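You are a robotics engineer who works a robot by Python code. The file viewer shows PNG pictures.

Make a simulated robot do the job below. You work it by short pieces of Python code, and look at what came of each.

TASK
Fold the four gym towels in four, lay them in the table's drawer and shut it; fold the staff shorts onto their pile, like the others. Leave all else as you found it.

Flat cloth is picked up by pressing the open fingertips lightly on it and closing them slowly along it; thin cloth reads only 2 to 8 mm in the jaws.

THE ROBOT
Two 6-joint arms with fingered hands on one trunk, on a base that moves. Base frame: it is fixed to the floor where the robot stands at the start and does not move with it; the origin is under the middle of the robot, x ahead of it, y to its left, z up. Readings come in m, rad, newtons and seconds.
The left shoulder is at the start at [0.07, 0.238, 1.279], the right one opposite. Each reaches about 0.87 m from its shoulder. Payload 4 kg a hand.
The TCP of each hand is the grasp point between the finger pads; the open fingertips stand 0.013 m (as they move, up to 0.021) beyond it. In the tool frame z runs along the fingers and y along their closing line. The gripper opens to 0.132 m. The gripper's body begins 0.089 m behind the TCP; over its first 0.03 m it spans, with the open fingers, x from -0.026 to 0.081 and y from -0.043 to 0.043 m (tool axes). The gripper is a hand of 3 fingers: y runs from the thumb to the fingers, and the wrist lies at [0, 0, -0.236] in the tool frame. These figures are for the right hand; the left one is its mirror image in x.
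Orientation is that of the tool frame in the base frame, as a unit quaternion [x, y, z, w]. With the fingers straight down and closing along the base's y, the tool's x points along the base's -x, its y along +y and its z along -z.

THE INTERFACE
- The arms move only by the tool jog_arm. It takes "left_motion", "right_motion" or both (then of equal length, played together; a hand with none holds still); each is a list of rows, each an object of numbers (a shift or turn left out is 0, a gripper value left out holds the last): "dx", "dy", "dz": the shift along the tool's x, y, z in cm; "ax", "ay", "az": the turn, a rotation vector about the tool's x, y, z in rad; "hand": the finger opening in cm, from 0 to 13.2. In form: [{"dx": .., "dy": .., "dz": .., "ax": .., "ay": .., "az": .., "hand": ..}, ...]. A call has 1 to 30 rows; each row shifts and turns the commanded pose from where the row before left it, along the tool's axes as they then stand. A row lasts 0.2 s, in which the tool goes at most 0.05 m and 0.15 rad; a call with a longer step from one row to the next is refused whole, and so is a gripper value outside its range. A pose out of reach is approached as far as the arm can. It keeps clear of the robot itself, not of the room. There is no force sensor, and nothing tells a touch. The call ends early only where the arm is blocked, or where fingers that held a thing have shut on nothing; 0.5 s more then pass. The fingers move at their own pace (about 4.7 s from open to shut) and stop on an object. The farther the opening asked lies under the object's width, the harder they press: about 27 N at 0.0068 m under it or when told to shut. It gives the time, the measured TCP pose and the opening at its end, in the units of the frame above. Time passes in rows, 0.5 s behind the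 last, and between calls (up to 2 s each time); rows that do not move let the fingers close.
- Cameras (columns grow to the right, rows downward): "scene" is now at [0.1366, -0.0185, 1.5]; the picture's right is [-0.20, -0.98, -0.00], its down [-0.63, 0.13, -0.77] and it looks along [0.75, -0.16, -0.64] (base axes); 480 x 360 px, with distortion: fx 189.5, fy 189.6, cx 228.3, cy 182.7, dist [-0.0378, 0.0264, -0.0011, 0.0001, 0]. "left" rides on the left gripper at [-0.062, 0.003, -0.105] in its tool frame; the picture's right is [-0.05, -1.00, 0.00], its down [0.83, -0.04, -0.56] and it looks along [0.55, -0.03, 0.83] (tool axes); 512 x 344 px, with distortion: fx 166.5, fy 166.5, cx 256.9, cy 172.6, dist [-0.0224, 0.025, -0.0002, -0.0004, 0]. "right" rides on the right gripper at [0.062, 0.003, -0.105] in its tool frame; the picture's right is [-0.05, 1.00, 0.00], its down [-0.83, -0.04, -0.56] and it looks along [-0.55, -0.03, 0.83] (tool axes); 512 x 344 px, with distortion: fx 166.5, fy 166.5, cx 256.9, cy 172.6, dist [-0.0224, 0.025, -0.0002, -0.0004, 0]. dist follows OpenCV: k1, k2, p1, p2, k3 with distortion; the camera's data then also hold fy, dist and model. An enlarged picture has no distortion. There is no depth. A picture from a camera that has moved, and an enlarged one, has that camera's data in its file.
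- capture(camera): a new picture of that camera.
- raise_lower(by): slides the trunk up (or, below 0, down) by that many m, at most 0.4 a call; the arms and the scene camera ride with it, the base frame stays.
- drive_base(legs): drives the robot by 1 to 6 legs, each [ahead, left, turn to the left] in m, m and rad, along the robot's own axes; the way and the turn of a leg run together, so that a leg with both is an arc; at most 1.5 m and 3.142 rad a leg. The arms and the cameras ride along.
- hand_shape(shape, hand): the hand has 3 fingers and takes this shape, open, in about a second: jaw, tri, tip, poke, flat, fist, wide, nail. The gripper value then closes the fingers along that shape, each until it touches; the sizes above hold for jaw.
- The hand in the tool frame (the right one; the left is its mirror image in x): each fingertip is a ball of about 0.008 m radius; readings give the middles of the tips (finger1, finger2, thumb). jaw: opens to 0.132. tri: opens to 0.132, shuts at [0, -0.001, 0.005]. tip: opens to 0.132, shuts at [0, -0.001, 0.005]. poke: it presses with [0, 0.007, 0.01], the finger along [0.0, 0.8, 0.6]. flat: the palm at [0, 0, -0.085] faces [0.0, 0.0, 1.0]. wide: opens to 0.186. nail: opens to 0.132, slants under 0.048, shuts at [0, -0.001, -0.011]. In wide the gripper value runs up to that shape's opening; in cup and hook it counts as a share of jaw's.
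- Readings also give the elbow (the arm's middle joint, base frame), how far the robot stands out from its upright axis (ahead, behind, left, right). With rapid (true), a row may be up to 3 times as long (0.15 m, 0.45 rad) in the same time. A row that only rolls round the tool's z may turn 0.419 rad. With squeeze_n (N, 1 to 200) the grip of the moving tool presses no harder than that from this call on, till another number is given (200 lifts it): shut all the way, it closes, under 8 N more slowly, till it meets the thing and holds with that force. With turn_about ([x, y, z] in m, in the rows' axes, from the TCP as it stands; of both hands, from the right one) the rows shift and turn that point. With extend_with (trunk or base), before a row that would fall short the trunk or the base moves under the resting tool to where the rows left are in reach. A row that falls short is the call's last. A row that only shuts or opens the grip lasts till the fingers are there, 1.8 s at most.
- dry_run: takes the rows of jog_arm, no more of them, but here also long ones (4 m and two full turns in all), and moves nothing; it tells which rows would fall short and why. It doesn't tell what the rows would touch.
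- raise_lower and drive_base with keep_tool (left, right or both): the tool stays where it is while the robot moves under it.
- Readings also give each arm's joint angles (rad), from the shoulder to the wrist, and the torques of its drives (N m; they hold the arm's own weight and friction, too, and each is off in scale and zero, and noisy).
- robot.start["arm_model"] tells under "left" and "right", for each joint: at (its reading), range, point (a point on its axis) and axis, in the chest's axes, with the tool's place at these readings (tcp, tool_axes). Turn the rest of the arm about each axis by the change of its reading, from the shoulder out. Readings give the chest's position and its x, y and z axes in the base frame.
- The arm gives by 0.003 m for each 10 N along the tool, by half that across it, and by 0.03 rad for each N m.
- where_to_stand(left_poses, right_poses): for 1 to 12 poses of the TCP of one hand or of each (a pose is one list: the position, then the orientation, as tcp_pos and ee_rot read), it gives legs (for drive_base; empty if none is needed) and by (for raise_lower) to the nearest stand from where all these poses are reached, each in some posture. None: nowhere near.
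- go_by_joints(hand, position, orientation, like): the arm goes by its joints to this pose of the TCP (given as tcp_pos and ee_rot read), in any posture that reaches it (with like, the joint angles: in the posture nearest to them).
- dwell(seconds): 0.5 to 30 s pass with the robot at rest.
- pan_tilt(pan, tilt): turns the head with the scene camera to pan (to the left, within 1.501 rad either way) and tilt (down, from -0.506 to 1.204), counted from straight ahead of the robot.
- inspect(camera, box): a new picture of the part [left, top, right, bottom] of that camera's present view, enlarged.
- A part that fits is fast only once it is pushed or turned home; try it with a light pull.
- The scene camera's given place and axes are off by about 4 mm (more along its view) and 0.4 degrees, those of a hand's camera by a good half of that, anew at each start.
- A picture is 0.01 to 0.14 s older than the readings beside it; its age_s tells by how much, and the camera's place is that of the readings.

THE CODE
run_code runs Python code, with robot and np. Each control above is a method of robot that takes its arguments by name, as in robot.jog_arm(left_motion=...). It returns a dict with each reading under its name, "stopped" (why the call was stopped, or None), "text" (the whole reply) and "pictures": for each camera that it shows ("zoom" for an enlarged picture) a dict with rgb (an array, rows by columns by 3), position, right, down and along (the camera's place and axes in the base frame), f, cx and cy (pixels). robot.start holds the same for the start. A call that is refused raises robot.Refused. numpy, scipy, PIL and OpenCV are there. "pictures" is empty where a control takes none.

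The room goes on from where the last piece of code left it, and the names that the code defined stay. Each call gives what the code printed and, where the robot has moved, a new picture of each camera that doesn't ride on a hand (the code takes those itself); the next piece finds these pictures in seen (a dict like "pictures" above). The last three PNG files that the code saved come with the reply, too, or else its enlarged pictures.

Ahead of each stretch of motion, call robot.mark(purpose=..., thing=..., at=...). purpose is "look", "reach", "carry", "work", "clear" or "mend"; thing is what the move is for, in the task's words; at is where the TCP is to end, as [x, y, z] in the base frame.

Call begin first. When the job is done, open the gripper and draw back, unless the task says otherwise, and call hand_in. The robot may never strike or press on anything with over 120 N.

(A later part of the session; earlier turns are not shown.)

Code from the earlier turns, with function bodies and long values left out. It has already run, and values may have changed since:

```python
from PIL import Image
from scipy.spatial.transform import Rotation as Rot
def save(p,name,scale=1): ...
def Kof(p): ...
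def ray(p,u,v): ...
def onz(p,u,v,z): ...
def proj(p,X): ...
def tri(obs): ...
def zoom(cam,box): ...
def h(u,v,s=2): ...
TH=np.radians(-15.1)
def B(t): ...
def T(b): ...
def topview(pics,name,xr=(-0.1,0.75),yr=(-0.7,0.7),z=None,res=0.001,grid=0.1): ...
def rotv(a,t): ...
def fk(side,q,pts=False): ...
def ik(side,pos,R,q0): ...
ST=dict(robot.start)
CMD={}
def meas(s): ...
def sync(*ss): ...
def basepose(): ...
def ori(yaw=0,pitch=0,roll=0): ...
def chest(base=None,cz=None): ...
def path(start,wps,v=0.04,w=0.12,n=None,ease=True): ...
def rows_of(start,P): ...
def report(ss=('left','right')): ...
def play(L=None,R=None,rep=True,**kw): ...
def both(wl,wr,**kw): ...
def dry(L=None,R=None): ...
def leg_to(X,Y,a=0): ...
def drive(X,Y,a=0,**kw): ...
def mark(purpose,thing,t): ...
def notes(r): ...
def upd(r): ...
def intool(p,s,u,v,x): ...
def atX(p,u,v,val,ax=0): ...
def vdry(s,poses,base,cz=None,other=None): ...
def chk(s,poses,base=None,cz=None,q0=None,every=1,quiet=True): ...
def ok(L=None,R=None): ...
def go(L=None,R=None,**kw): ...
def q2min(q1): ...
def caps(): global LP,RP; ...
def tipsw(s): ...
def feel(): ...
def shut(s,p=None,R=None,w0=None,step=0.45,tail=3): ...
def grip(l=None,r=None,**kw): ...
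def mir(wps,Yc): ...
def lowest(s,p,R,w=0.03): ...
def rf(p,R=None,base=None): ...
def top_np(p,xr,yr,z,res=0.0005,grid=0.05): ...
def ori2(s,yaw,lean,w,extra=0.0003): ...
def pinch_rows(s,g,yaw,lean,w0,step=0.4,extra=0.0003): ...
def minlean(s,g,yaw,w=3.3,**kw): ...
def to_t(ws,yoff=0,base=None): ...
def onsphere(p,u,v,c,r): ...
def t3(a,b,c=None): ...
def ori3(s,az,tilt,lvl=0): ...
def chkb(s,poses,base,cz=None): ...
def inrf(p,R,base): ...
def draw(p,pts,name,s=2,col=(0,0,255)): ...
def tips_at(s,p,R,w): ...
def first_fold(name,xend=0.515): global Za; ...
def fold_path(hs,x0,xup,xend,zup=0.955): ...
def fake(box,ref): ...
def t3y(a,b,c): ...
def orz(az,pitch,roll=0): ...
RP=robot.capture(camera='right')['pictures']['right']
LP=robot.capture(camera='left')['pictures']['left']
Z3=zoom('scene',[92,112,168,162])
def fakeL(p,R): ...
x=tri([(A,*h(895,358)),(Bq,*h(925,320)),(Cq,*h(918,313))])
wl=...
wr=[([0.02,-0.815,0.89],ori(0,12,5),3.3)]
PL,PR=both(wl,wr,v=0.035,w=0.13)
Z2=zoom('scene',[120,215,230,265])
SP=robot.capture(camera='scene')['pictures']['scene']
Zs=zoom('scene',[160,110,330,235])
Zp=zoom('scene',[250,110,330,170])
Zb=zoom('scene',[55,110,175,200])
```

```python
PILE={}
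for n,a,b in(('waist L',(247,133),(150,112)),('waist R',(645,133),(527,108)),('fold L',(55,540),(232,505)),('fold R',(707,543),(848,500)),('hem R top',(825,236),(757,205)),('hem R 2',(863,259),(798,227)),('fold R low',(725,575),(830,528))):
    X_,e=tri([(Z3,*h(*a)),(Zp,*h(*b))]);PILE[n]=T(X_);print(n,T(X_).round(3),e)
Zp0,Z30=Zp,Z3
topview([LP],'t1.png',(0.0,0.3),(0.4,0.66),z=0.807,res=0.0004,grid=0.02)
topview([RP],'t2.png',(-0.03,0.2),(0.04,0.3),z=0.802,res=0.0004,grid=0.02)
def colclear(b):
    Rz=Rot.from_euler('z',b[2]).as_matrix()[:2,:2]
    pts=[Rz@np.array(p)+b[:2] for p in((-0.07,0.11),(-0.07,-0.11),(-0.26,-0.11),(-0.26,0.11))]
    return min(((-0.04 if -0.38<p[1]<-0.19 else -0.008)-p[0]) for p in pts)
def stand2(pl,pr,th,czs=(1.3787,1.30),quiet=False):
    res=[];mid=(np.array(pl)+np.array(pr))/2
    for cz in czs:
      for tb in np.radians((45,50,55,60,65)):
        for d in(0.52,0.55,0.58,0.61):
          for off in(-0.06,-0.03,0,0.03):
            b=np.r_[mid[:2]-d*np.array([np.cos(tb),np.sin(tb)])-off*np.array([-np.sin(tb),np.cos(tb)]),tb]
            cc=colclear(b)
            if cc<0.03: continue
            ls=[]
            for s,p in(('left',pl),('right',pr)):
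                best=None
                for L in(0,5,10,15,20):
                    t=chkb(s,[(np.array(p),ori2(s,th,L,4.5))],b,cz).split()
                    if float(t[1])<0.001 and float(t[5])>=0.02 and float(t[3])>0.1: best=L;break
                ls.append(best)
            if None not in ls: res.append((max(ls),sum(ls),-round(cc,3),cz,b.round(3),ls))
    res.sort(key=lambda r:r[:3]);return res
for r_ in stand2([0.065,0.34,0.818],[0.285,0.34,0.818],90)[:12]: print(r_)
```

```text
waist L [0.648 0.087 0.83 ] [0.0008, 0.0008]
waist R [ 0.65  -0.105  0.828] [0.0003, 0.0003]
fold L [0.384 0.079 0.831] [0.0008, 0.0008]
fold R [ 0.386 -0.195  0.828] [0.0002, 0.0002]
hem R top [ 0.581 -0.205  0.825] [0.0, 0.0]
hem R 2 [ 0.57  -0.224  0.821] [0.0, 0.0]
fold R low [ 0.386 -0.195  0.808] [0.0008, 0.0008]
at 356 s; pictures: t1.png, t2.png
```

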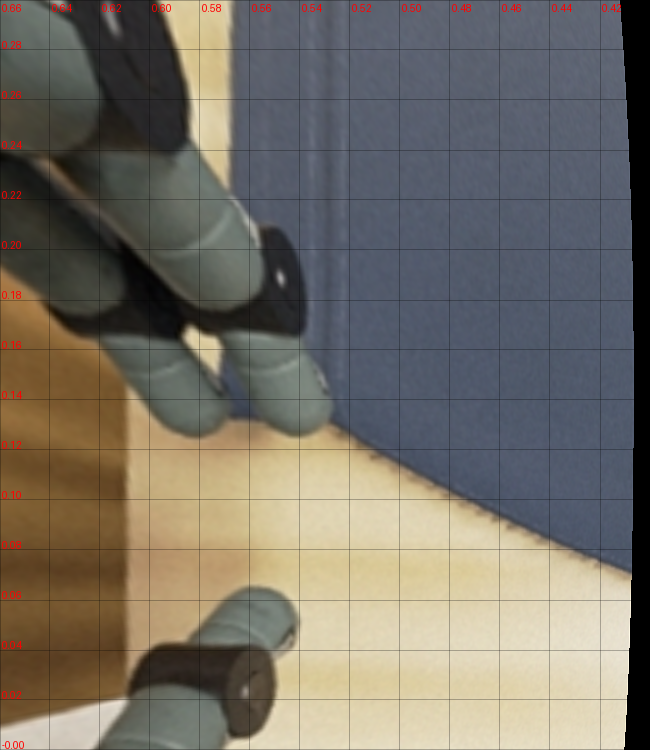

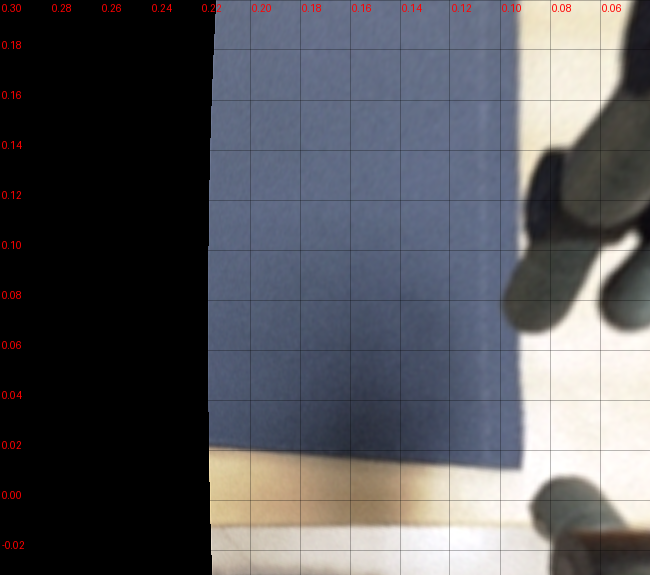

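```python
def show2(pl,pr,th,tb,d,off,cz):
    mid=(np.array(pl)+np.array(pr))/2;tb=np.radians(tb)
    b=np.r_[mid[:2]-d*np.array([np.cos(tb),np.sin(tb)])-off*np.array([-np.sin(tb),np.cos(tb)]),tb]
    print('base',b.round(3),'col',round(colclear(b),3),'cz',cz,inrf(pl,np.eye(3),b)[0].round(3),inrf(pr,np.eye(3),b)[0].round(3))
    for s,p in(('left',pl),('right',pr)):
        print('  ',s,[ (L,chkb(s,[(np.array(p),ori2(s,th,L,4.5))],b,cz)[4:-10]) for L in(0,10,20)])
pl,pr=[0.065,0.32,0.818],[0.285,0.32,0.818]
for cz in(1.3787,1.28):
  for tb,d,off in((58,0.56,0),(58,0.56,-0.03),(58,0.56,0.03),(55,0.53,0)): show2(pl,pr,90,tb,d,off,cz)
```

```text
base [-0.122 -0.155  1.012] col 0.026 cz 1.3787 [0.502 0.093 0.818] [ 0.618 -0.093  0.818]
   left [(0, '0.000 lim 0.08 body -0.16'), (10, '0.000 lim 0.12 body -0.13'), (20, '0.000 lim 0.17 body -0.07')]
   right [(0, '0.010 lim 0.15 body 0.10'), (10, '0.016 lim 0.15 body 0.16'), (20, '0.028 lim 0.15 body 0.22')]
base [-0.147 -0.139  1.012] col 0.051 cz 1.3787 [0.502 0.063 0.818] [ 0.618 -0.123  0.818]
   left [(0, '0.000 lim 0.02 body -0.22'), (10, '0.000 lim 0.05 body -0.19'), (20, '0.000 lim 0.10 body -0.14')]
   right [(0, '0.005 lim 0.15 body 0.15'), (10, '0.013 lim 0.15 body 0.21'), (20, '0.026 lim 0.15 body 0.26')]
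base [-0.096 -0.171  1.012] col 0.0 cz 1.3787 [0.502 0.123 0.818] [ 0.618 -0.063  0.818]
   left [(0, '0.000 lim 0.14 body -0.10'), (10, '0.000 lim 0.19 body -0.06'), (20, '0.000 lim 0.25 body 0.01')]
   right [(0, '0.016 lim 0.14 body 0.05'), (10, '0.021 lim 0.15 body 0.12'), (20, '0.031 lim 0.15 body 0.17')]
base [-0.129 -0.114  0.96 ] col 0.039 cz 1.3787 [0.467 0.09  0.818] [ 0.593 -0.09   0.818]
   left [(0, '0.000 lim 0.03 body -0.21'), (10, '0.000 lim 0.07 body -0.17'), (20, '0.000 lim 0.13 body -0.11')]
   right [(0, '0.000 lim 0.16 body 0.04'), (10, '0.001 lim 0.15 body 0.15'), (20, '0.013 lim 0.15 body 0.21')]
base [-0.122 -0.155  1.012] col 0.026 cz 1.28 [0.502 0.093 0.818] [ 0.618 -0.093  0.818]
   left [(0, '0.001 lim 0.00 body -0.24'), (10, '0.000 lim 0.04 body -0.21'), (20, '0.000 lim 0.10 body -0.14')]
   right [(0, '0.000 lim 0.15 body 0.02'), (10, '0.000 lim 0.22 body 0.11'), (20, '0.000 lim 0.29 body 0.20')]
base [-0.147 -0.139  1.012] col 0.051 cz 1.28 [0.502 0.063 0.818] [ 0.618 -0.123  0.818]
   left [(0, '0.020 lim 0.00 body -0.23'), (10, '0.011 lim 0.00 body -0.24'), (20, '0.000 lim 0.01 body -0.23')]
   right [(0, '0.000 lim 0.20 body 0.06'), (10, '0.000 lim 0.27 body 0.15'), (20, '0.000 lim 0.34 body 0.25')]
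base [-0.096 -0.171  1.012] col 0.0 cz 1.28 [0.502 0.123 0.818] [ 0.618 -0.063  0.818]
   left [(0, '0.000 lim 0.07 body -0.17'), (10, '0.000 lim 0.12 body -0.12'), (20, '0.000 lim 0.20 body -0.04')]
   right [(0, '0.000 lim 0.10 body -0.02'), (10, '0.000 lim 0.17 body 0.07'), (20, '0.000 lim 0.25 body 0.16')]
base [-0.129 -0.114  0.96 ] col 0.039 cz 1.28 [0.467 0.09  0.818] [ 0.593 -0.09   0.818]
   left [(0, '0.017 lim 0.00 body -0.24'), (10, '0.008 lim 0.00 body -0.24'), (20, '0.000 lim 0.03 body -0.21')]
   right [(0, '0.000 lim 0.12 body -0.04'), (10, '0.000 lim 0.20 body 0.06'), (20, '0.000 lim 0.28 body 0.15')]
at 356 s; pictures: none, as the robot has not moved
```

```python
print('door edge',[atX(LP,*h(*uv),0.70,1) for uv in((612,400),(630,640))],[atX(SP,*h(*uv),0.706,1) for uv in((0,272),(345,520))])
def stand2(pl,pr,th,czs=(1.3787,1.30,1.24),tbs=(45,50,54,58,62)):
    res=[];mid=(np.array(pl)+np.array(pr))/2
    for cz in czs:
      for tb in np.radians(tbs):
        for d in(0.56,0.59,0.61,0.63,0.65):
          for off in(0,0.02,0.04):
            b=np.r_[mid[:2]-d*np.array([np.cos(tb),np.sin(tb)])-off*np.array([-np.sin(tb),np.cos(tb)]),tb]
            cc=colclear(b)
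            if cc<0.03: continue
            ls=[]
            for s,p in(('left',pl),('right',pr)):
                best=None
                for L in(0,6,12,18):
                    t=chkb(s,[(np.array(p),ori2(s,th,L,4.5))],b,cz).split()
                    if float(t[1])<0.001 and float(t[5])>=0.02 and float(t[3])>0.1: best=L;break
                ls.append(best)
                if best is None: break
            if None not in ls: res.append((max(ls),sum(ls),-round(cc,3),cz,b.round(3),ls))
    res.sort(key=lambda r:r[:3]);return res
for th,wx in((73,0.11),(78,0.09),(68,0.15)):
    a=np.array([np.cos(np.radians(th)),np.sin(np.radians(th)),0]);rr=np.array([a[1],-a[0],0])
    M=np.array([wx,0.58,0.818])-0.255*a
    pl,pr=M+0.025*rr,M+0.26*rr
    print(th,pl.round(3),pr.round(3))
    for r_ in stand2(pl,pr,th)[:4]: print('   ',r_)
```

```text
door edge [array([-0.0016,  0.7   ,  0.6923]), array([-0.002 ,  0.7   ,  0.9098])] [array([-0.0252,  0.706 ,  1.3352]), array([-0.0139,  0.706 ,  0.1214])]
73 [0.059 0.329 0.818] [0.284 0.26  0.818]
    (0, 0, np.float64(-0.061), 1.24, array([-0.133, -0.279,  1.082]), [0, 0])
    (0, 0, np.float64(-0.049), 1.24, array([-0.145, -0.25 ,  1.012]), [0, 0])
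    (0, 0, np.float64(-0.034), 1.24, array([-0.106, -0.271,  1.082]), [0, 0])
    (0, 0, np.float64(-0.032), 1.24, array([-0.128, -0.261,  1.012]), [0, 0])
78 [0.061 0.325 0.818] [0.291 0.277 0.818]
    (12, 12, np.float64(-0.062), 1.24, array([-0.15 , -0.216,  0.942]), [12, 0])
    (12, 12, np.float64(-0.05), 1.3, array([-0.138, -0.2  ,  0.942]), [12, 0])
    (12, 12, np.float64(-0.05), 1.24, array([-0.138, -0.2  ,  0.942]), [12, 0])
    (12, 12, np.float64(-0.034), 1.24, array([-0.13 , -0.227,  1.012]), [12, 0])
68 [0.078 0.334 0.818] [0.296 0.246 0.818]
    (0, 0, np.float64(-0.096), 1.24, array([-0.175, -0.203,  0.873]), [0, 0])
    (0, 0, np.float64(-0.08), 1.24, array([-0.168, -0.231,  0.942]), [0, 0])
    (0, 0, np.float64(-0.063), 1.24, array([-0.151, -0.243,  0.942]), [0, 0])
    (0, 0, np.float64(-0.062), 1.24, array([-0.158, -0.261,  1.012]), [0, 0])
at 356 s; pictures: none, as the robot has not moved
```

```python
W0=3.6
gl=np.array([0.163,0.547,0.813]);gr=np.array([0.047,0.116,0.813])
Ll=0;Lr=minlean('right',gr,0,W0);print(minlean('left',gl,0,W0),Lr)
Lr=max(Lr,2)
PL,PR=both([([0.14,0.54,0.87],ori(0,6,0),W0),(gl+[0,0,0.028],ori2('left',0,Ll,W0),W0)],[(gr+[0,0,0.028],ori2('right',0,Lr,W0),W0)],v=0.022)
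print(len(PL),chk('left',PL),chk('right',PR))
mark('reach','staff shorts',gr)
go(PL,PR)
caps()
topview([LP],'t1.png',(0.08,0.28),(0.46,0.64),z=0.808,res=0.0003,grid=0.02)
topview([RP],'t2.png',(-0.03,0.17),(0.04,0.22),z=0.803,res=0.0003,grid=0.02)
a=np.array(Image.open('t1.png'));b=np.array(Image.open('t2.png'));n=min(len(a),len(b));Image.fromarray(np.hstack([a[:n],b[:n]])).save('t.png')
save(LP,'l.png',2);save(RP,'r.png',2)
print(tipsw('left'),tipsw('right'),ST['stands out'])
```

```text
0 1
6 err 0.000 lim 0.34 body 0.15 step 0.17 err 0.000 lim 0.26 body 0.02 step 0.07
left pos [0.1633 0.5479 0.841 ] err mm [0.3 0.9 0. ] rot [-0.002 -0.004 -0.003] w 0.0335 q [ 0.47  0.03  1.11  0.03 -1.55 -0.01]
right pos [0.048 0.116 0.841] err mm [ 1. -0.  0.] rot [-0.002 -0.    -0.001] w 0.034 q [ 0.09 -0.14  1.62 -0.11 -1.67 -0.01]
base [-0.4087  0.2999 -0.0075] chest z 1.3787 t 358.1
[[0.1888 0.5358 0.8361]
 [0.1898 0.5599 0.8353]
 [0.1358 0.5484 0.8359]] [[0.0733 0.1278 0.8361]
 [0.0726 0.104  0.8352]
 [0.0208 0.1166 0.8365]] [0.63, 0.26, 0.3, 0.3]
at 358 s; pictures: scene, t.png, l.png, r.png
```

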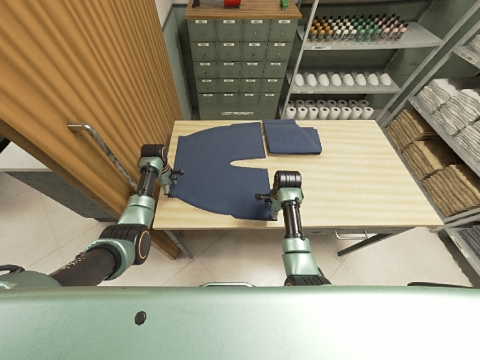

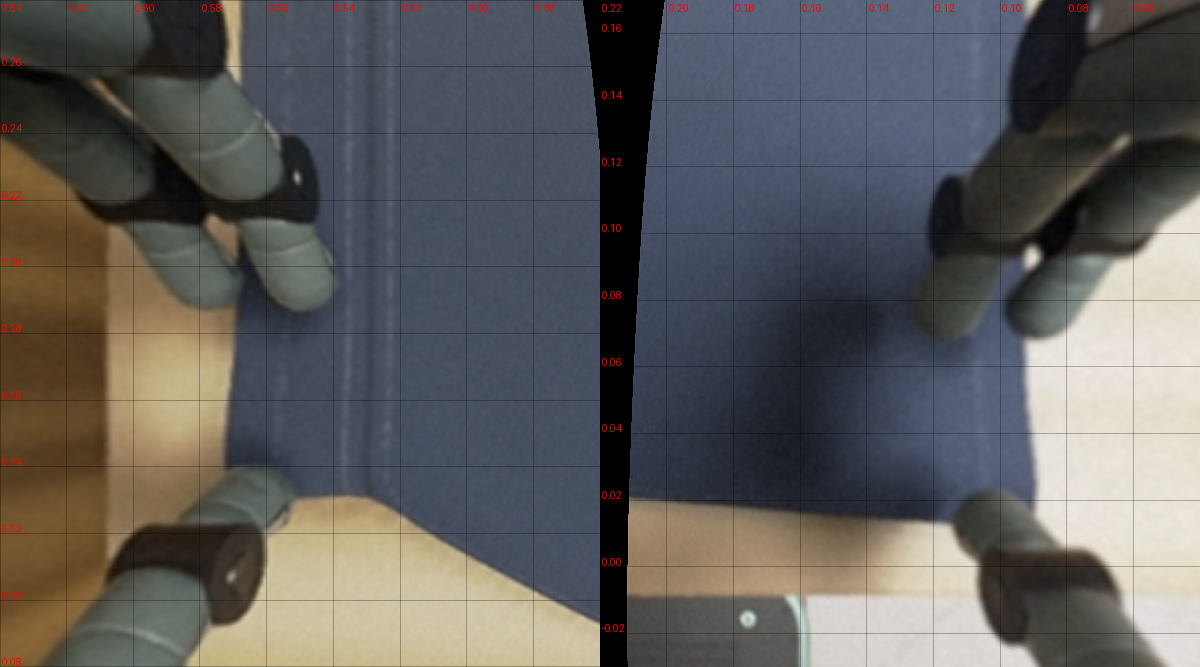

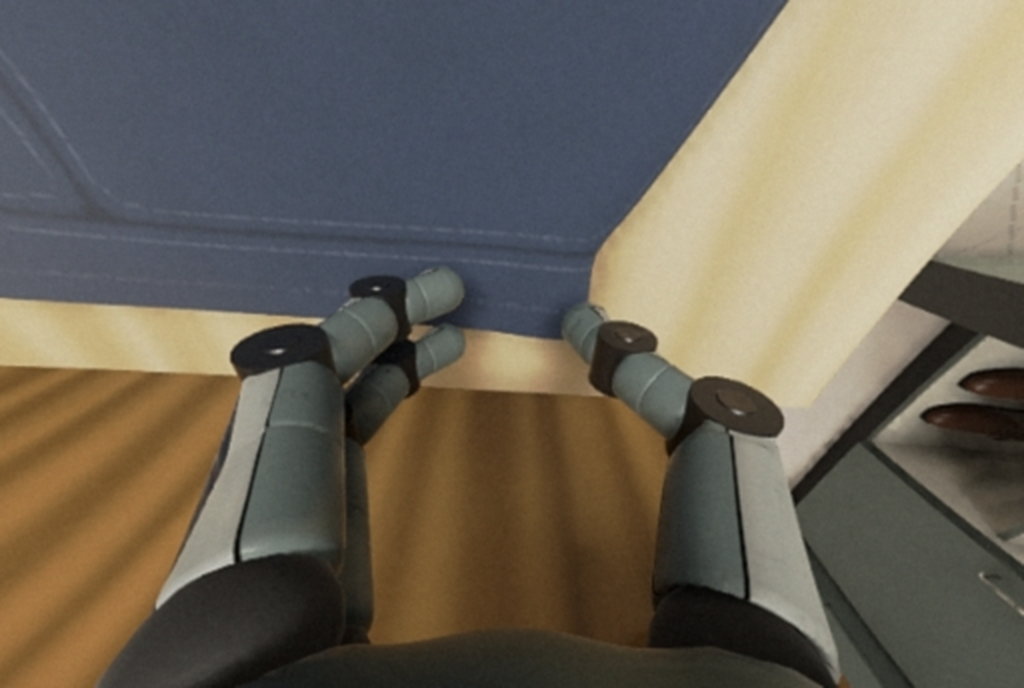

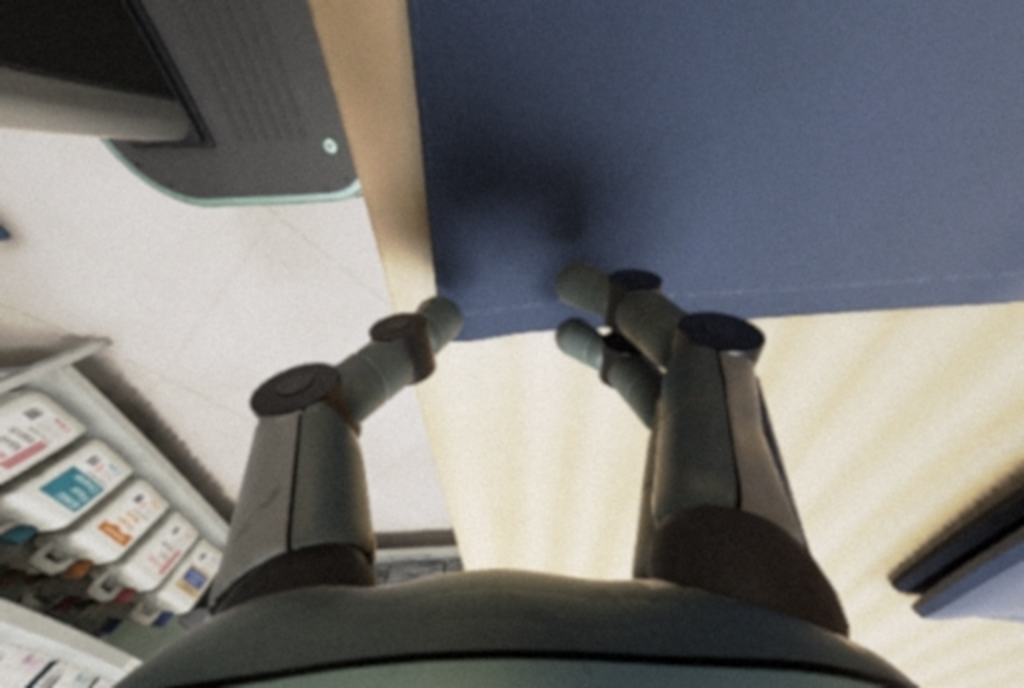

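```python
gl=np.array([0.165,0.545,0.8132]);gr=np.array([0.046,0.116,0.8132])
PL=path(CMD['left'],[(gl+[0,0,0.01],ori2('left',0,Ll,W0),W0),(gl,ori2('left',0,Ll,W0),W0)],n=4)
PR=path(CMD['right'],[(gr+[0,0,0.01],ori2('right',0,Lr,W0),W0),(gr,ori2('right',0,Lr,W0),W0)],n=4)
PL+=[PL[-1]]+pinch_rows('left',gl,0,Ll,W0);PR+=[PR[-1]]+pinch_rows('right',gr,0,Lr,W0)
mark('reach','staff shorts',gr)
go(PL,PR)
caps()
save(zoom('left',[190,110,330,210]),'z1.png',2);save(zoom('right',[190,110,330,210]),'z2.png',2)
```

```text
left pos [0.166  0.5452 0.8152] err mm [1.  0.2 2. ] rot [-0.004 -0.004 -0.003] w 0.011 q [ 0.48  0.02  1.02  0.03 -1.44 -0.01]
right pos [0.0474 0.1168 0.8144] err mm [1.4 0.8 1.2] rot [-0.001  0.005 -0.   ] w 0.0077 q [ 0.07 -0.14  1.55 -0.11 -1.56 -0.  ]
base [-0.4087  0.3    -0.0075] chest z 1.3787 t 362.0
at 362 s; pictures: scene, r.png, z1.png, z2.png
```

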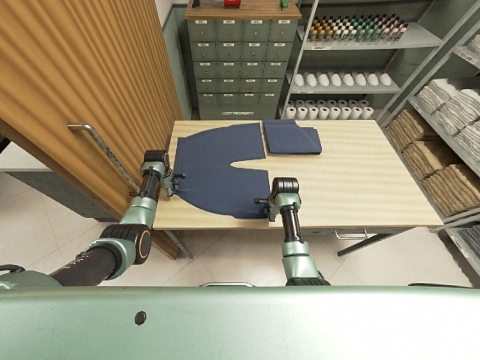

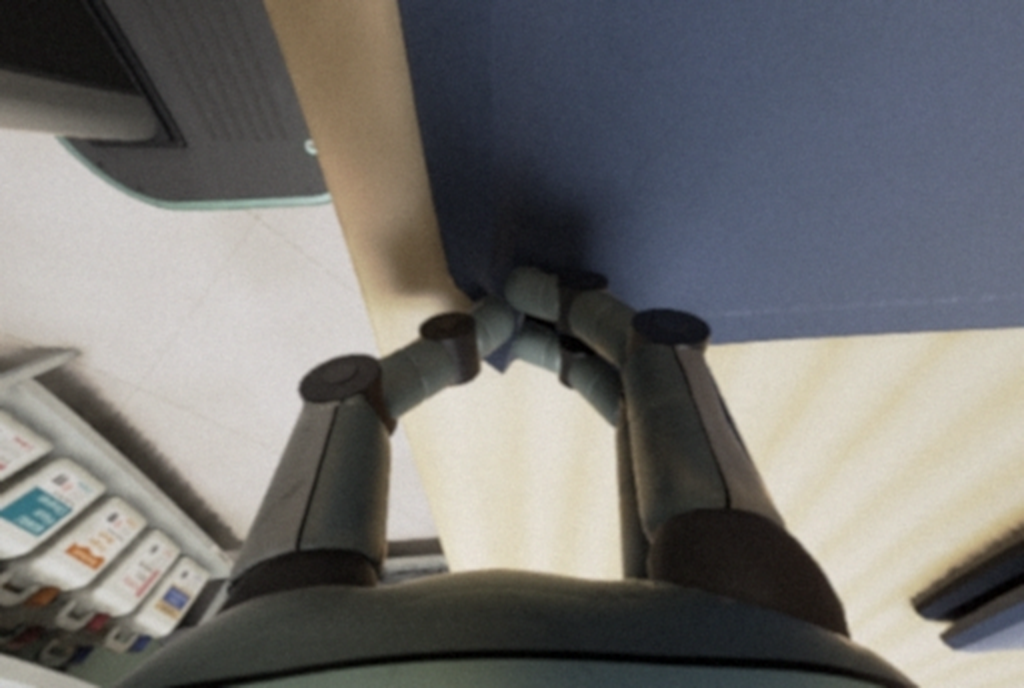

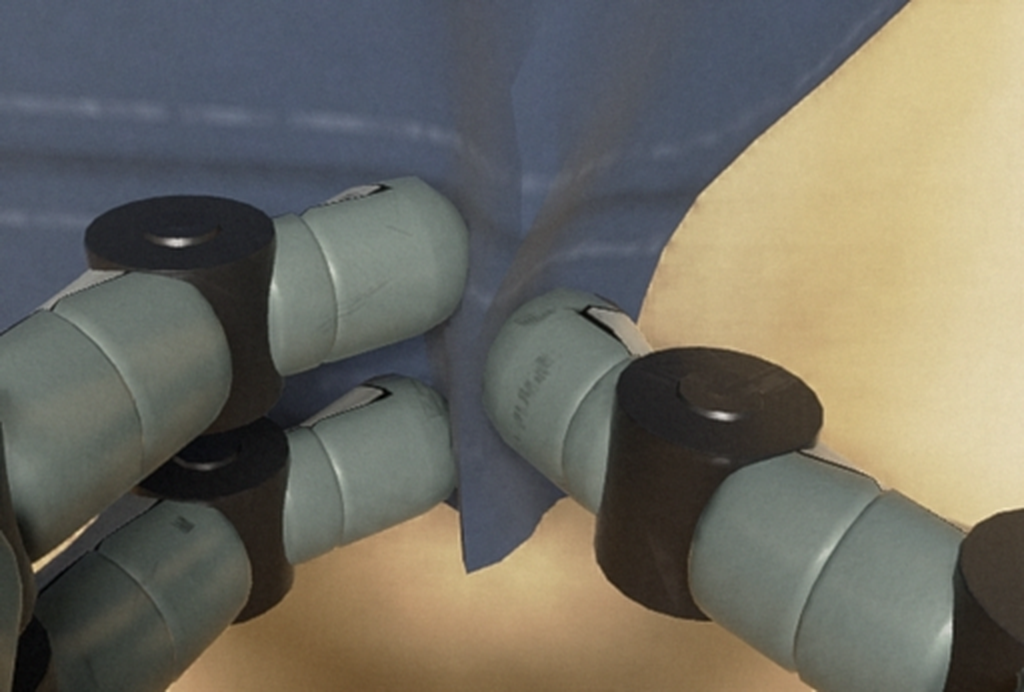

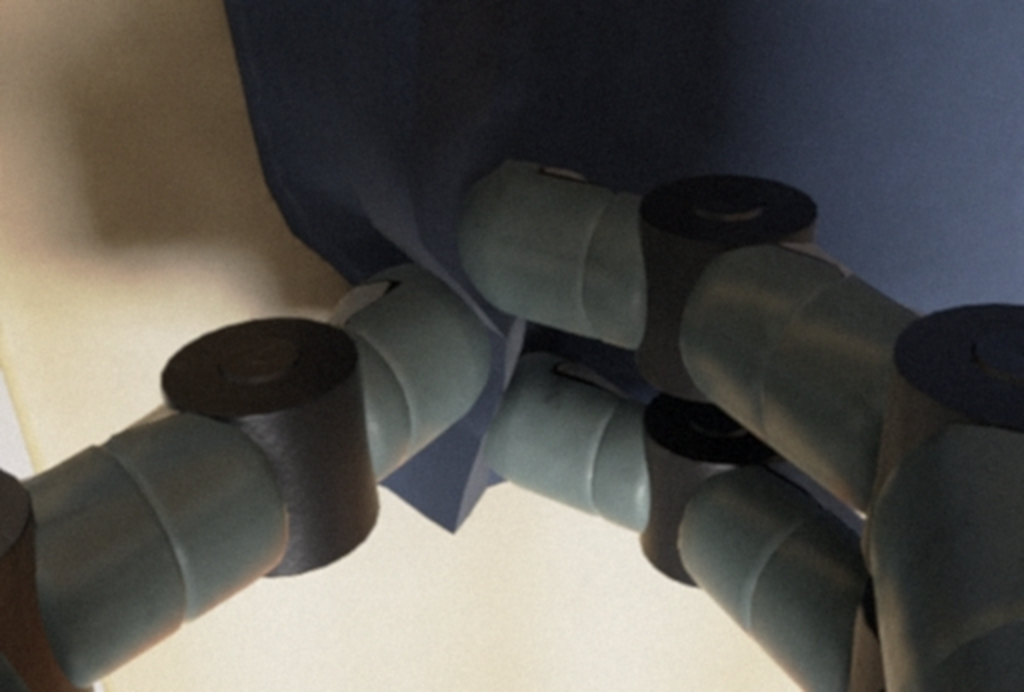

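```python
Wp=np.array([0.118,0.546,0.932]);Hp=np.array([0.052,0.118,1.04])
for pt in(5,10,15,20,25):
    print(pt,chk('left',[(Wp,ori(0,pt,4))]),chk('right',[(Hp,ori(0,pt,5))]),chk('right',[(Hp,ori(0,pt,12))]))
print([T(onz(LP,*h(u,v),0.0)).round(2) for u,v in((900,290),(830,440),(790,490))])
topview(zoom('scene',[160,110,330,235]),'t.png',(-0.05,0.72),(-0.3,0.7),z=0.803,res=0.0008,grid=0.05)
save(LP,'l.png',2)
```

```text
5 err 0.000 lim 0.16 body 0.14 step 0.00 err 0.047 lim 0.00 body -0.20 step 0.00 err 0.045 lim 0.00 body 0.24 step 0.00
10 err 0.000 lim 0.23 body 0.14 step 0.00 err 0.029 lim 0.00 body -0.15 step 0.00 err 0.029 lim 0.00 body 0.19 step 0.00
15 err 0.000 lim 0.31 body 0.14 step 0.00 err 0.011 lim 0.00 body -0.10 step 0.00 err 0.012 lim 0.00 body 0.13 step 0.00
20 err 0.000 lim 0.38 body 0.14 step 0.00 err 0.000 lim 0.04 body -0.09 step 0.00 err 0.000 lim 0.03 body 0.11 step 0.00
25 err 0.000 lim 0.38 body 0.14 step 0.00 err 0.000 lim 0.13 body -0.11 step 0.00 err 0.000 lim 0.13 body 0.10 step 0.00
[array([-0.88,  0.82,  0.  ]), array([-1.04,  1.42,  0.  ]), array([-1.05,  1.74,  0.  ])]
at 362 s; pictures: t.png, l.png
```

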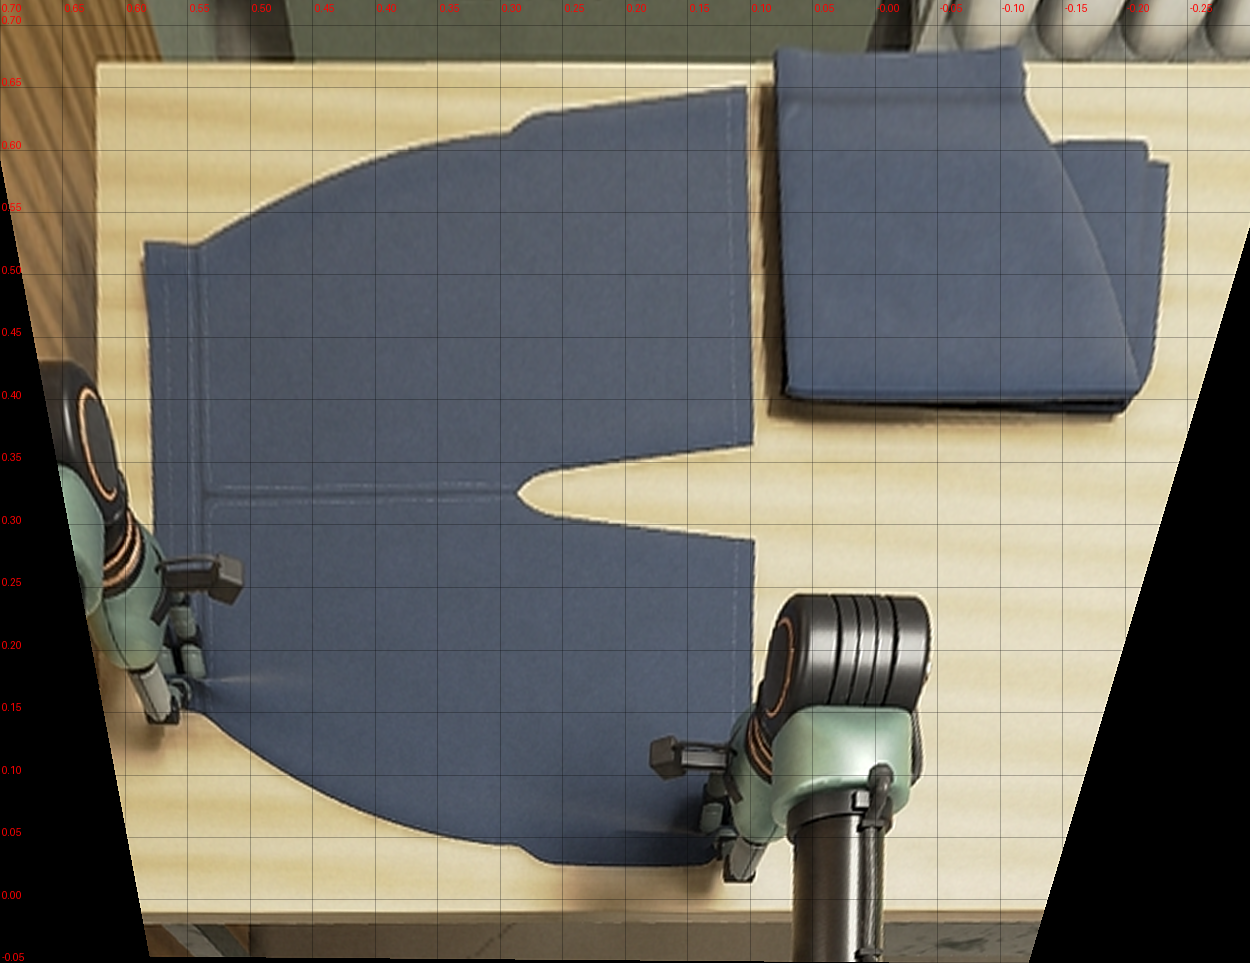

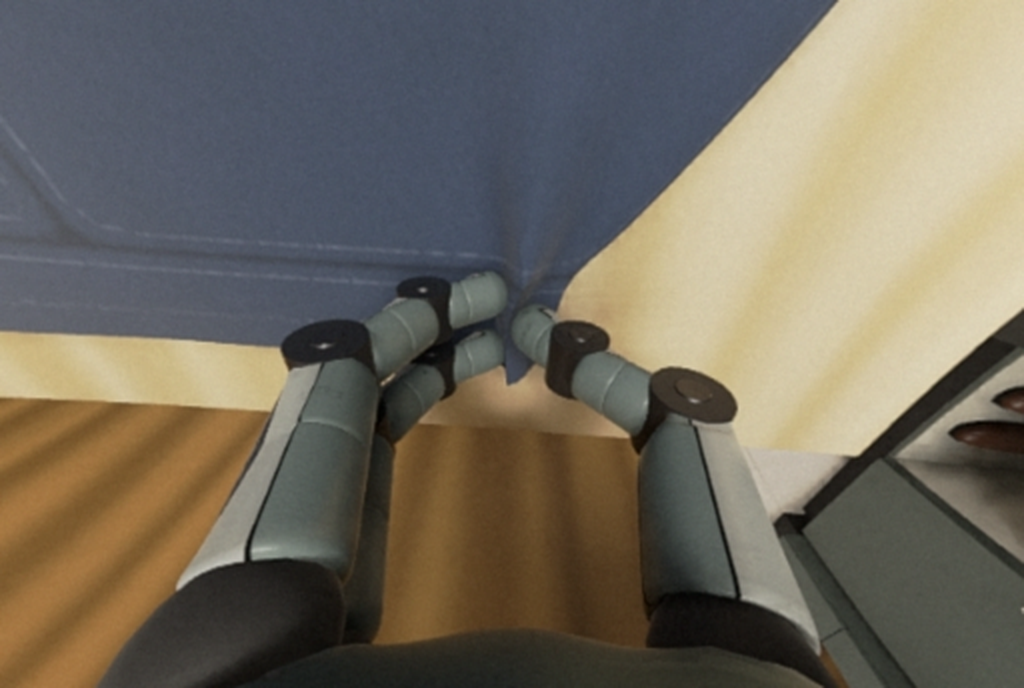

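```python
Rz=lambda a:Rot.from_euler('z',a).as_matrix()
A=fakeL([0.077,0.5175,0.8951],Rz(-0.01)@ori(0,12,-3));Bq=fakeL([0.1633,0.5479,0.841],ori2('left',0,0,3.6))
for uv in((958,340),(990,300),(1020,365),(815,570),(1020,410),(845,560)):
    print(uv,[T(onz(A,*h(*uv),z)).round(2).tolist() for z in(0,0.2,0.45)])
for uv in((900,300),(935,260),(1020,345),(795,490),(975,330)):
    print('b',uv,[T(onz(Bq,*h(*uv),z)).round(2).tolist() for z in(0,0.2,0.45)])
x_,e=tri([(A,*h(958,340)),(Bq,*h(900,300))]);print(T(x_),e)
x_,e=tri([(A,*h(815,570)),(LP,*h(778,515))]);print(T(x_),e)
for k,p in robot.start['pictures'].items(): save(p,'st_'+k+'.png',2)
print(T([0,0,0]),TH)
```

```text
(958, 340) [[-0.94, 0.85, 0.0], [-0.74, 0.78, 0.2], [-0.49, 0.68, 0.45]]
(990, 300) [[-0.92, 0.74, 0.0], [-0.73, 0.69, 0.2], [-0.48, 0.62, 0.45]]
(1020, 365) [[-1.08, 0.91, 0.0], [-0.85, 0.82, 0.2], [-0.57, 0.71, 0.45]]
(815, 570) [[-1.11, 1.96, 0.0], [-0.88, 1.66, 0.2], [-0.59, 1.28, 0.45]]
(1020, 410) [[-1.16, 1.04, 0.0], [-0.92, 0.92, 0.2], [-0.61, 0.78, 0.45]]
(845, 560) [[-1.16, 1.84, 0.0], [-0.92, 1.57, 0.2], [-0.62, 1.22, 0.45]]
b (900, 300) [[-1.0, 0.87, -0.0], [-0.75, 0.79, 0.2], [-0.44, 0.69, 0.45]]
b (935, 260) [[-1.0, 0.75, 0.0], [-0.75, 0.7, 0.2], [-0.44, 0.62, 0.45]]
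b (1020, 345) [[-1.41, 1.01, 0.0], [-1.08, 0.9, 0.2], [-0.66, 0.76, 0.45]]
b (795, 490) [[-1.2, 1.83, 0.0], [-0.91, 1.55, 0.2], [-0.55, 1.19, 0.45]]
b (975, 330) [[-1.26, 0.96, 0.0], [-0.96, 0.86, 0.2], [-0.58, 0.73, 0.45]]
[-0.6987  0.7662  0.2412] [0.0065, 0.0065]
[-1.1878  2.0476 -0.0691] [0.0071, 0.0071]
[-0.7263 -0.1408  0.    ] -0.26354471705114374
at 362 s; pictures: st_scene.png, st_right.png, st_left.png
```

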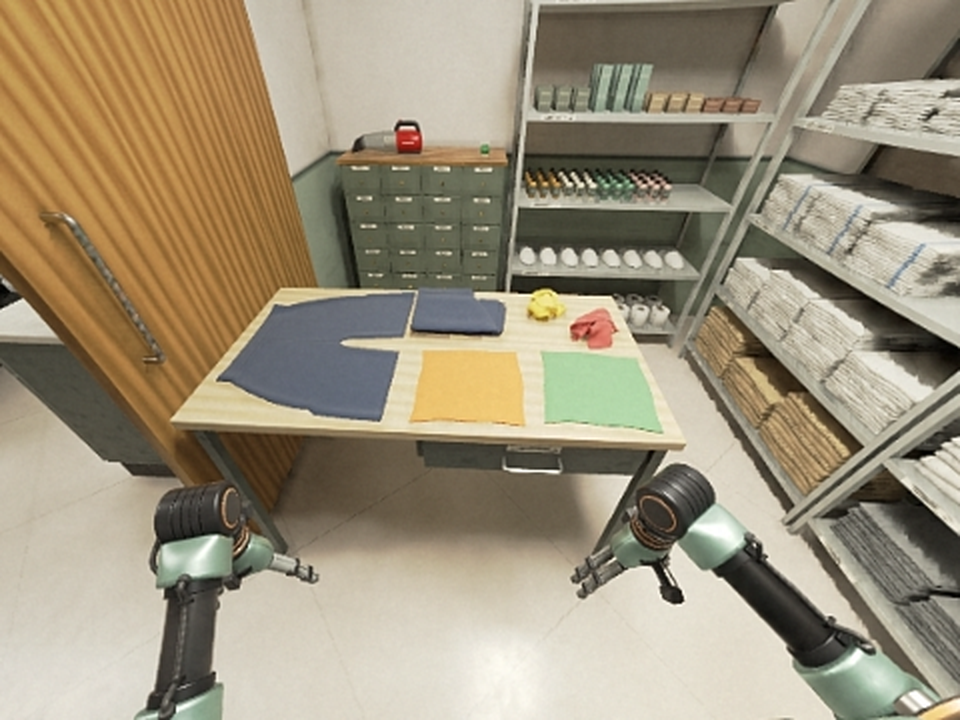

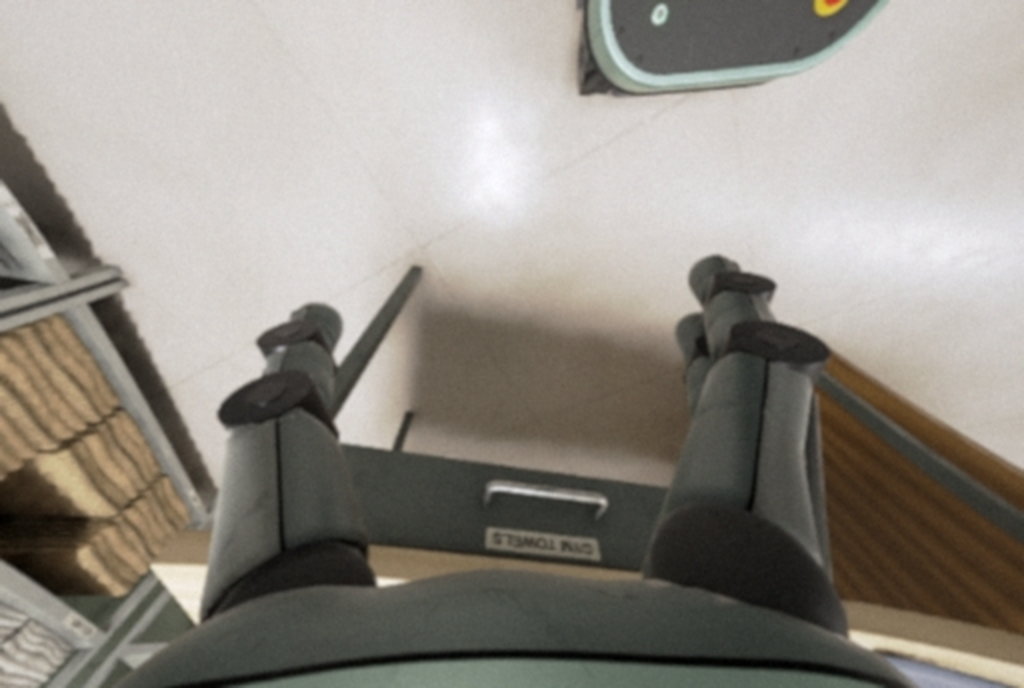

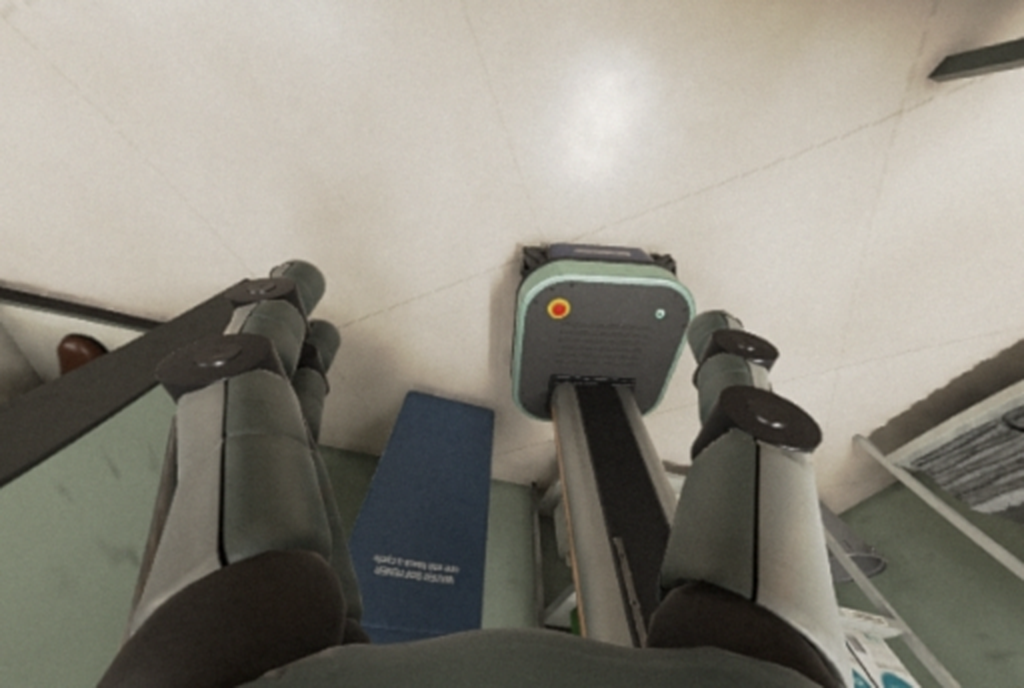

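```python
LS=robot.start['pictures']['left']
print([T(onz(LS,*h(u,v),0.0)).round(2).tolist() for u,v in((270,275),(410,393),(493,410))])
Wp=np.array([0.120,0.546,0.93]);Hp=np.array([0.062,0.118,1.03])
wl=[([0.16,0.545,0.85],ori(0,7,1)),(Wp,ori(0,16,4))]
wr=[([0.058,0.116,0.87],ori(0,7,5)),(Hp,ori(0,22,12))]
PL,PR=both(wl,wr,v=0.018,w=0.08)
print(len(PL),chk('left',PL),chk('right',PR))
mark('work','staff shorts',Hp)
go(PL,PR)
caps()
Zs=zoom('scene',[150,110,330,245]);save(Zs,'z1.png',2)
```

```text
[[-0.89, 0.79, 0.0], [-1.23, 0.33, 0.0], [-1.21, 0.01, 0.0]]
15 err 0.000 lim 0.34 body 0.14 step 0.07 err 0.000 lim 0.11 body 0.03 step 0.06
left pos [0.1198 0.5467 0.9302] err mm [-0.2  0.7  0.2] rot [-0.004  0.001 -0.002] w 0.011 q [ 0.17 -0.01  1.79 -0.08 -1.68 -0.  ]
right pos [0.0623 0.1186 1.0296] err mm [ 0.3  0.6 -0.4] rot [-0.003  0.001 -0.004] w 0.007 q [ 0.07 -0.07  2.22  0.15 -1.9   0.02]
base [-0.4087  0.2999 -0.0075] chest z 1.3787 t 366.1
at 366 s; pictures: scene, l.png, r.png, z1.png
```

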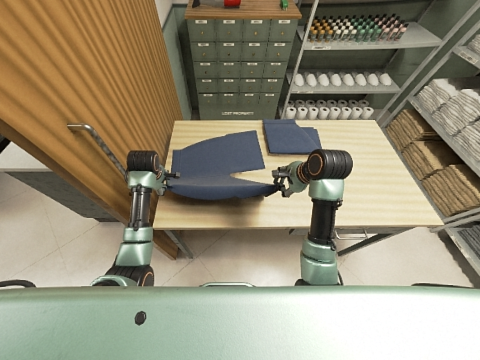

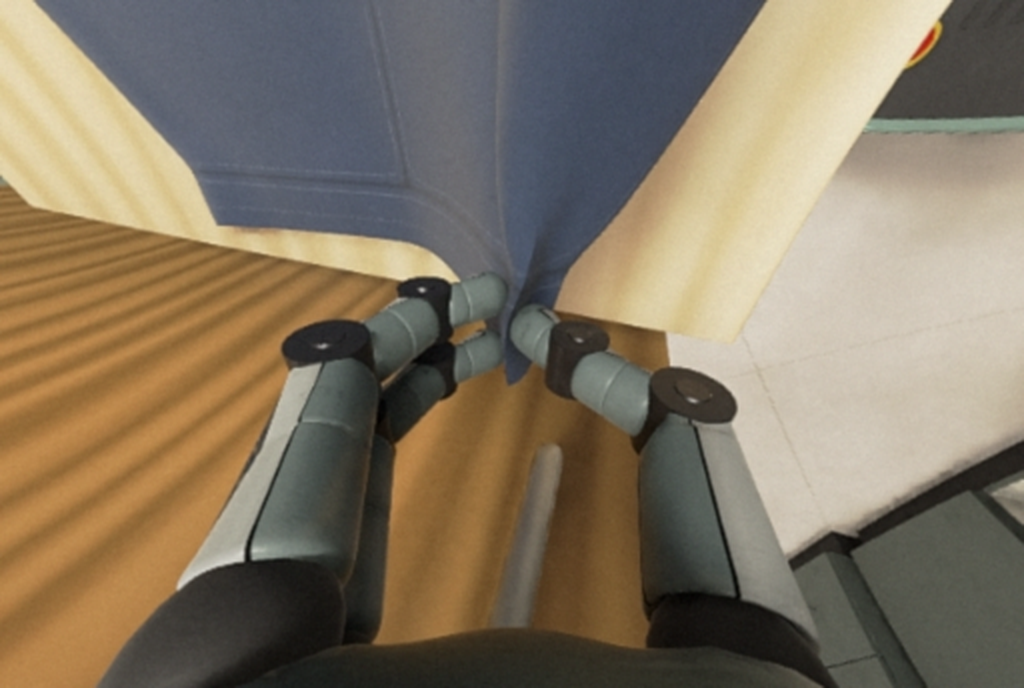

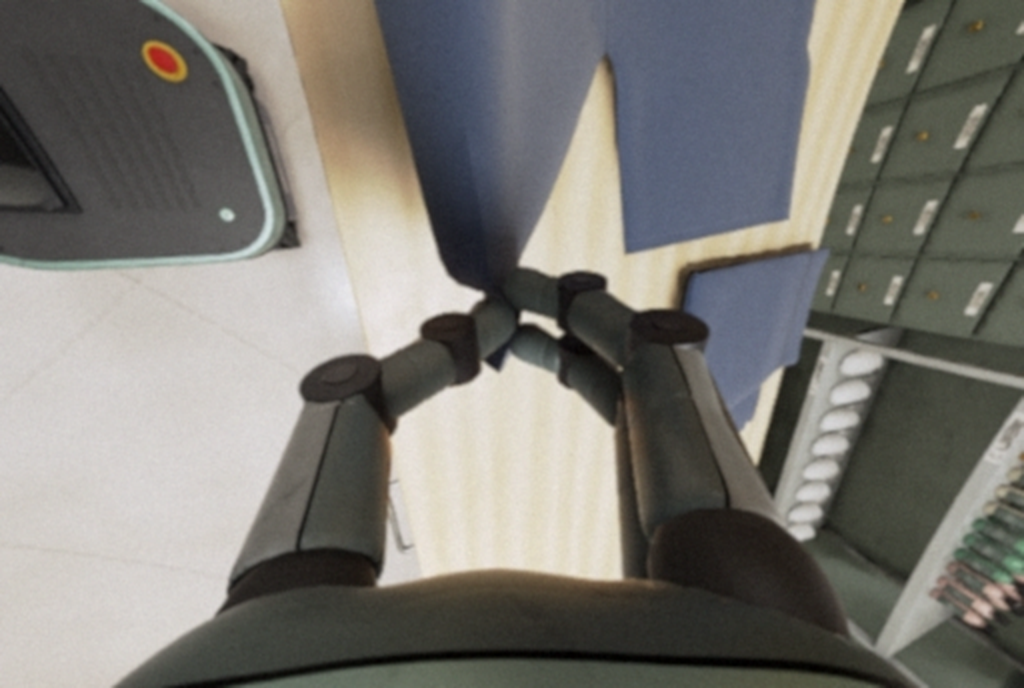

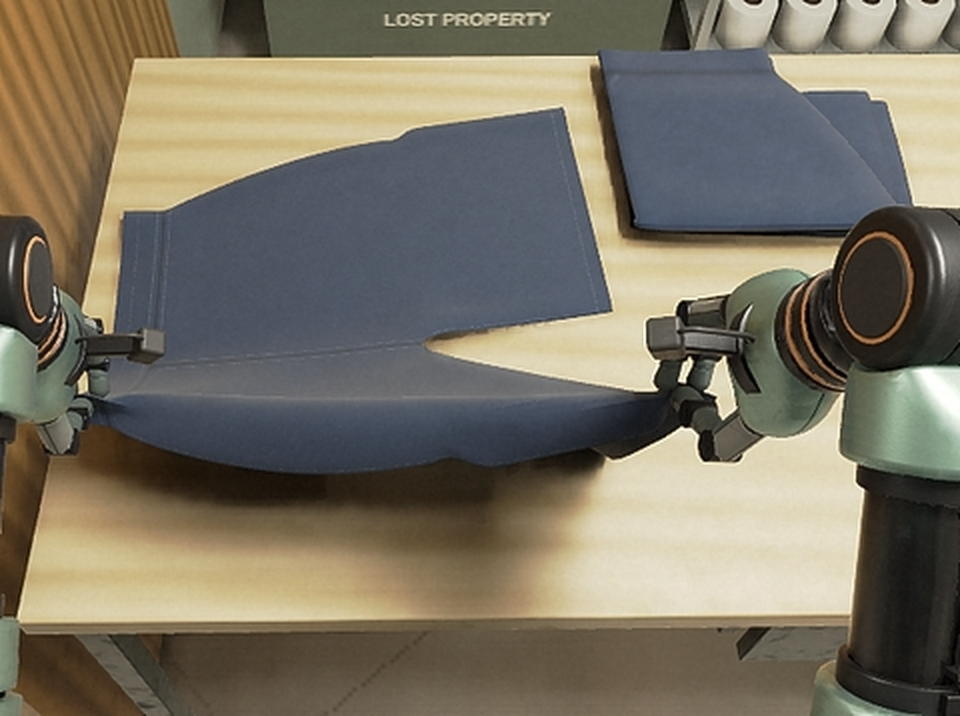

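```python
for n,uv in(('far waist',(124,212)),('far hem out',(563,108)),('far hem in',(612,311)),('crotch',(427,344))):
    print(n,T(onz(Zs,*h(*uv),0.803)).round(3))
topview(Zs,'t.png',(-0.05,0.72),(-0.3,0.7),z=0.803,res=0.0008,grid=0.05)
save(zoom('right',[170,0,420,200]),'z2.png',2)
```

```text
far waist [0.429 0.599 0.803]
far hem out [0.582 0.13  0.803]
far hem in [0.297 0.107 0.803]
crotch [0.26  0.287 0.803]
at 366 s; pictures: t.png, z2.png
```

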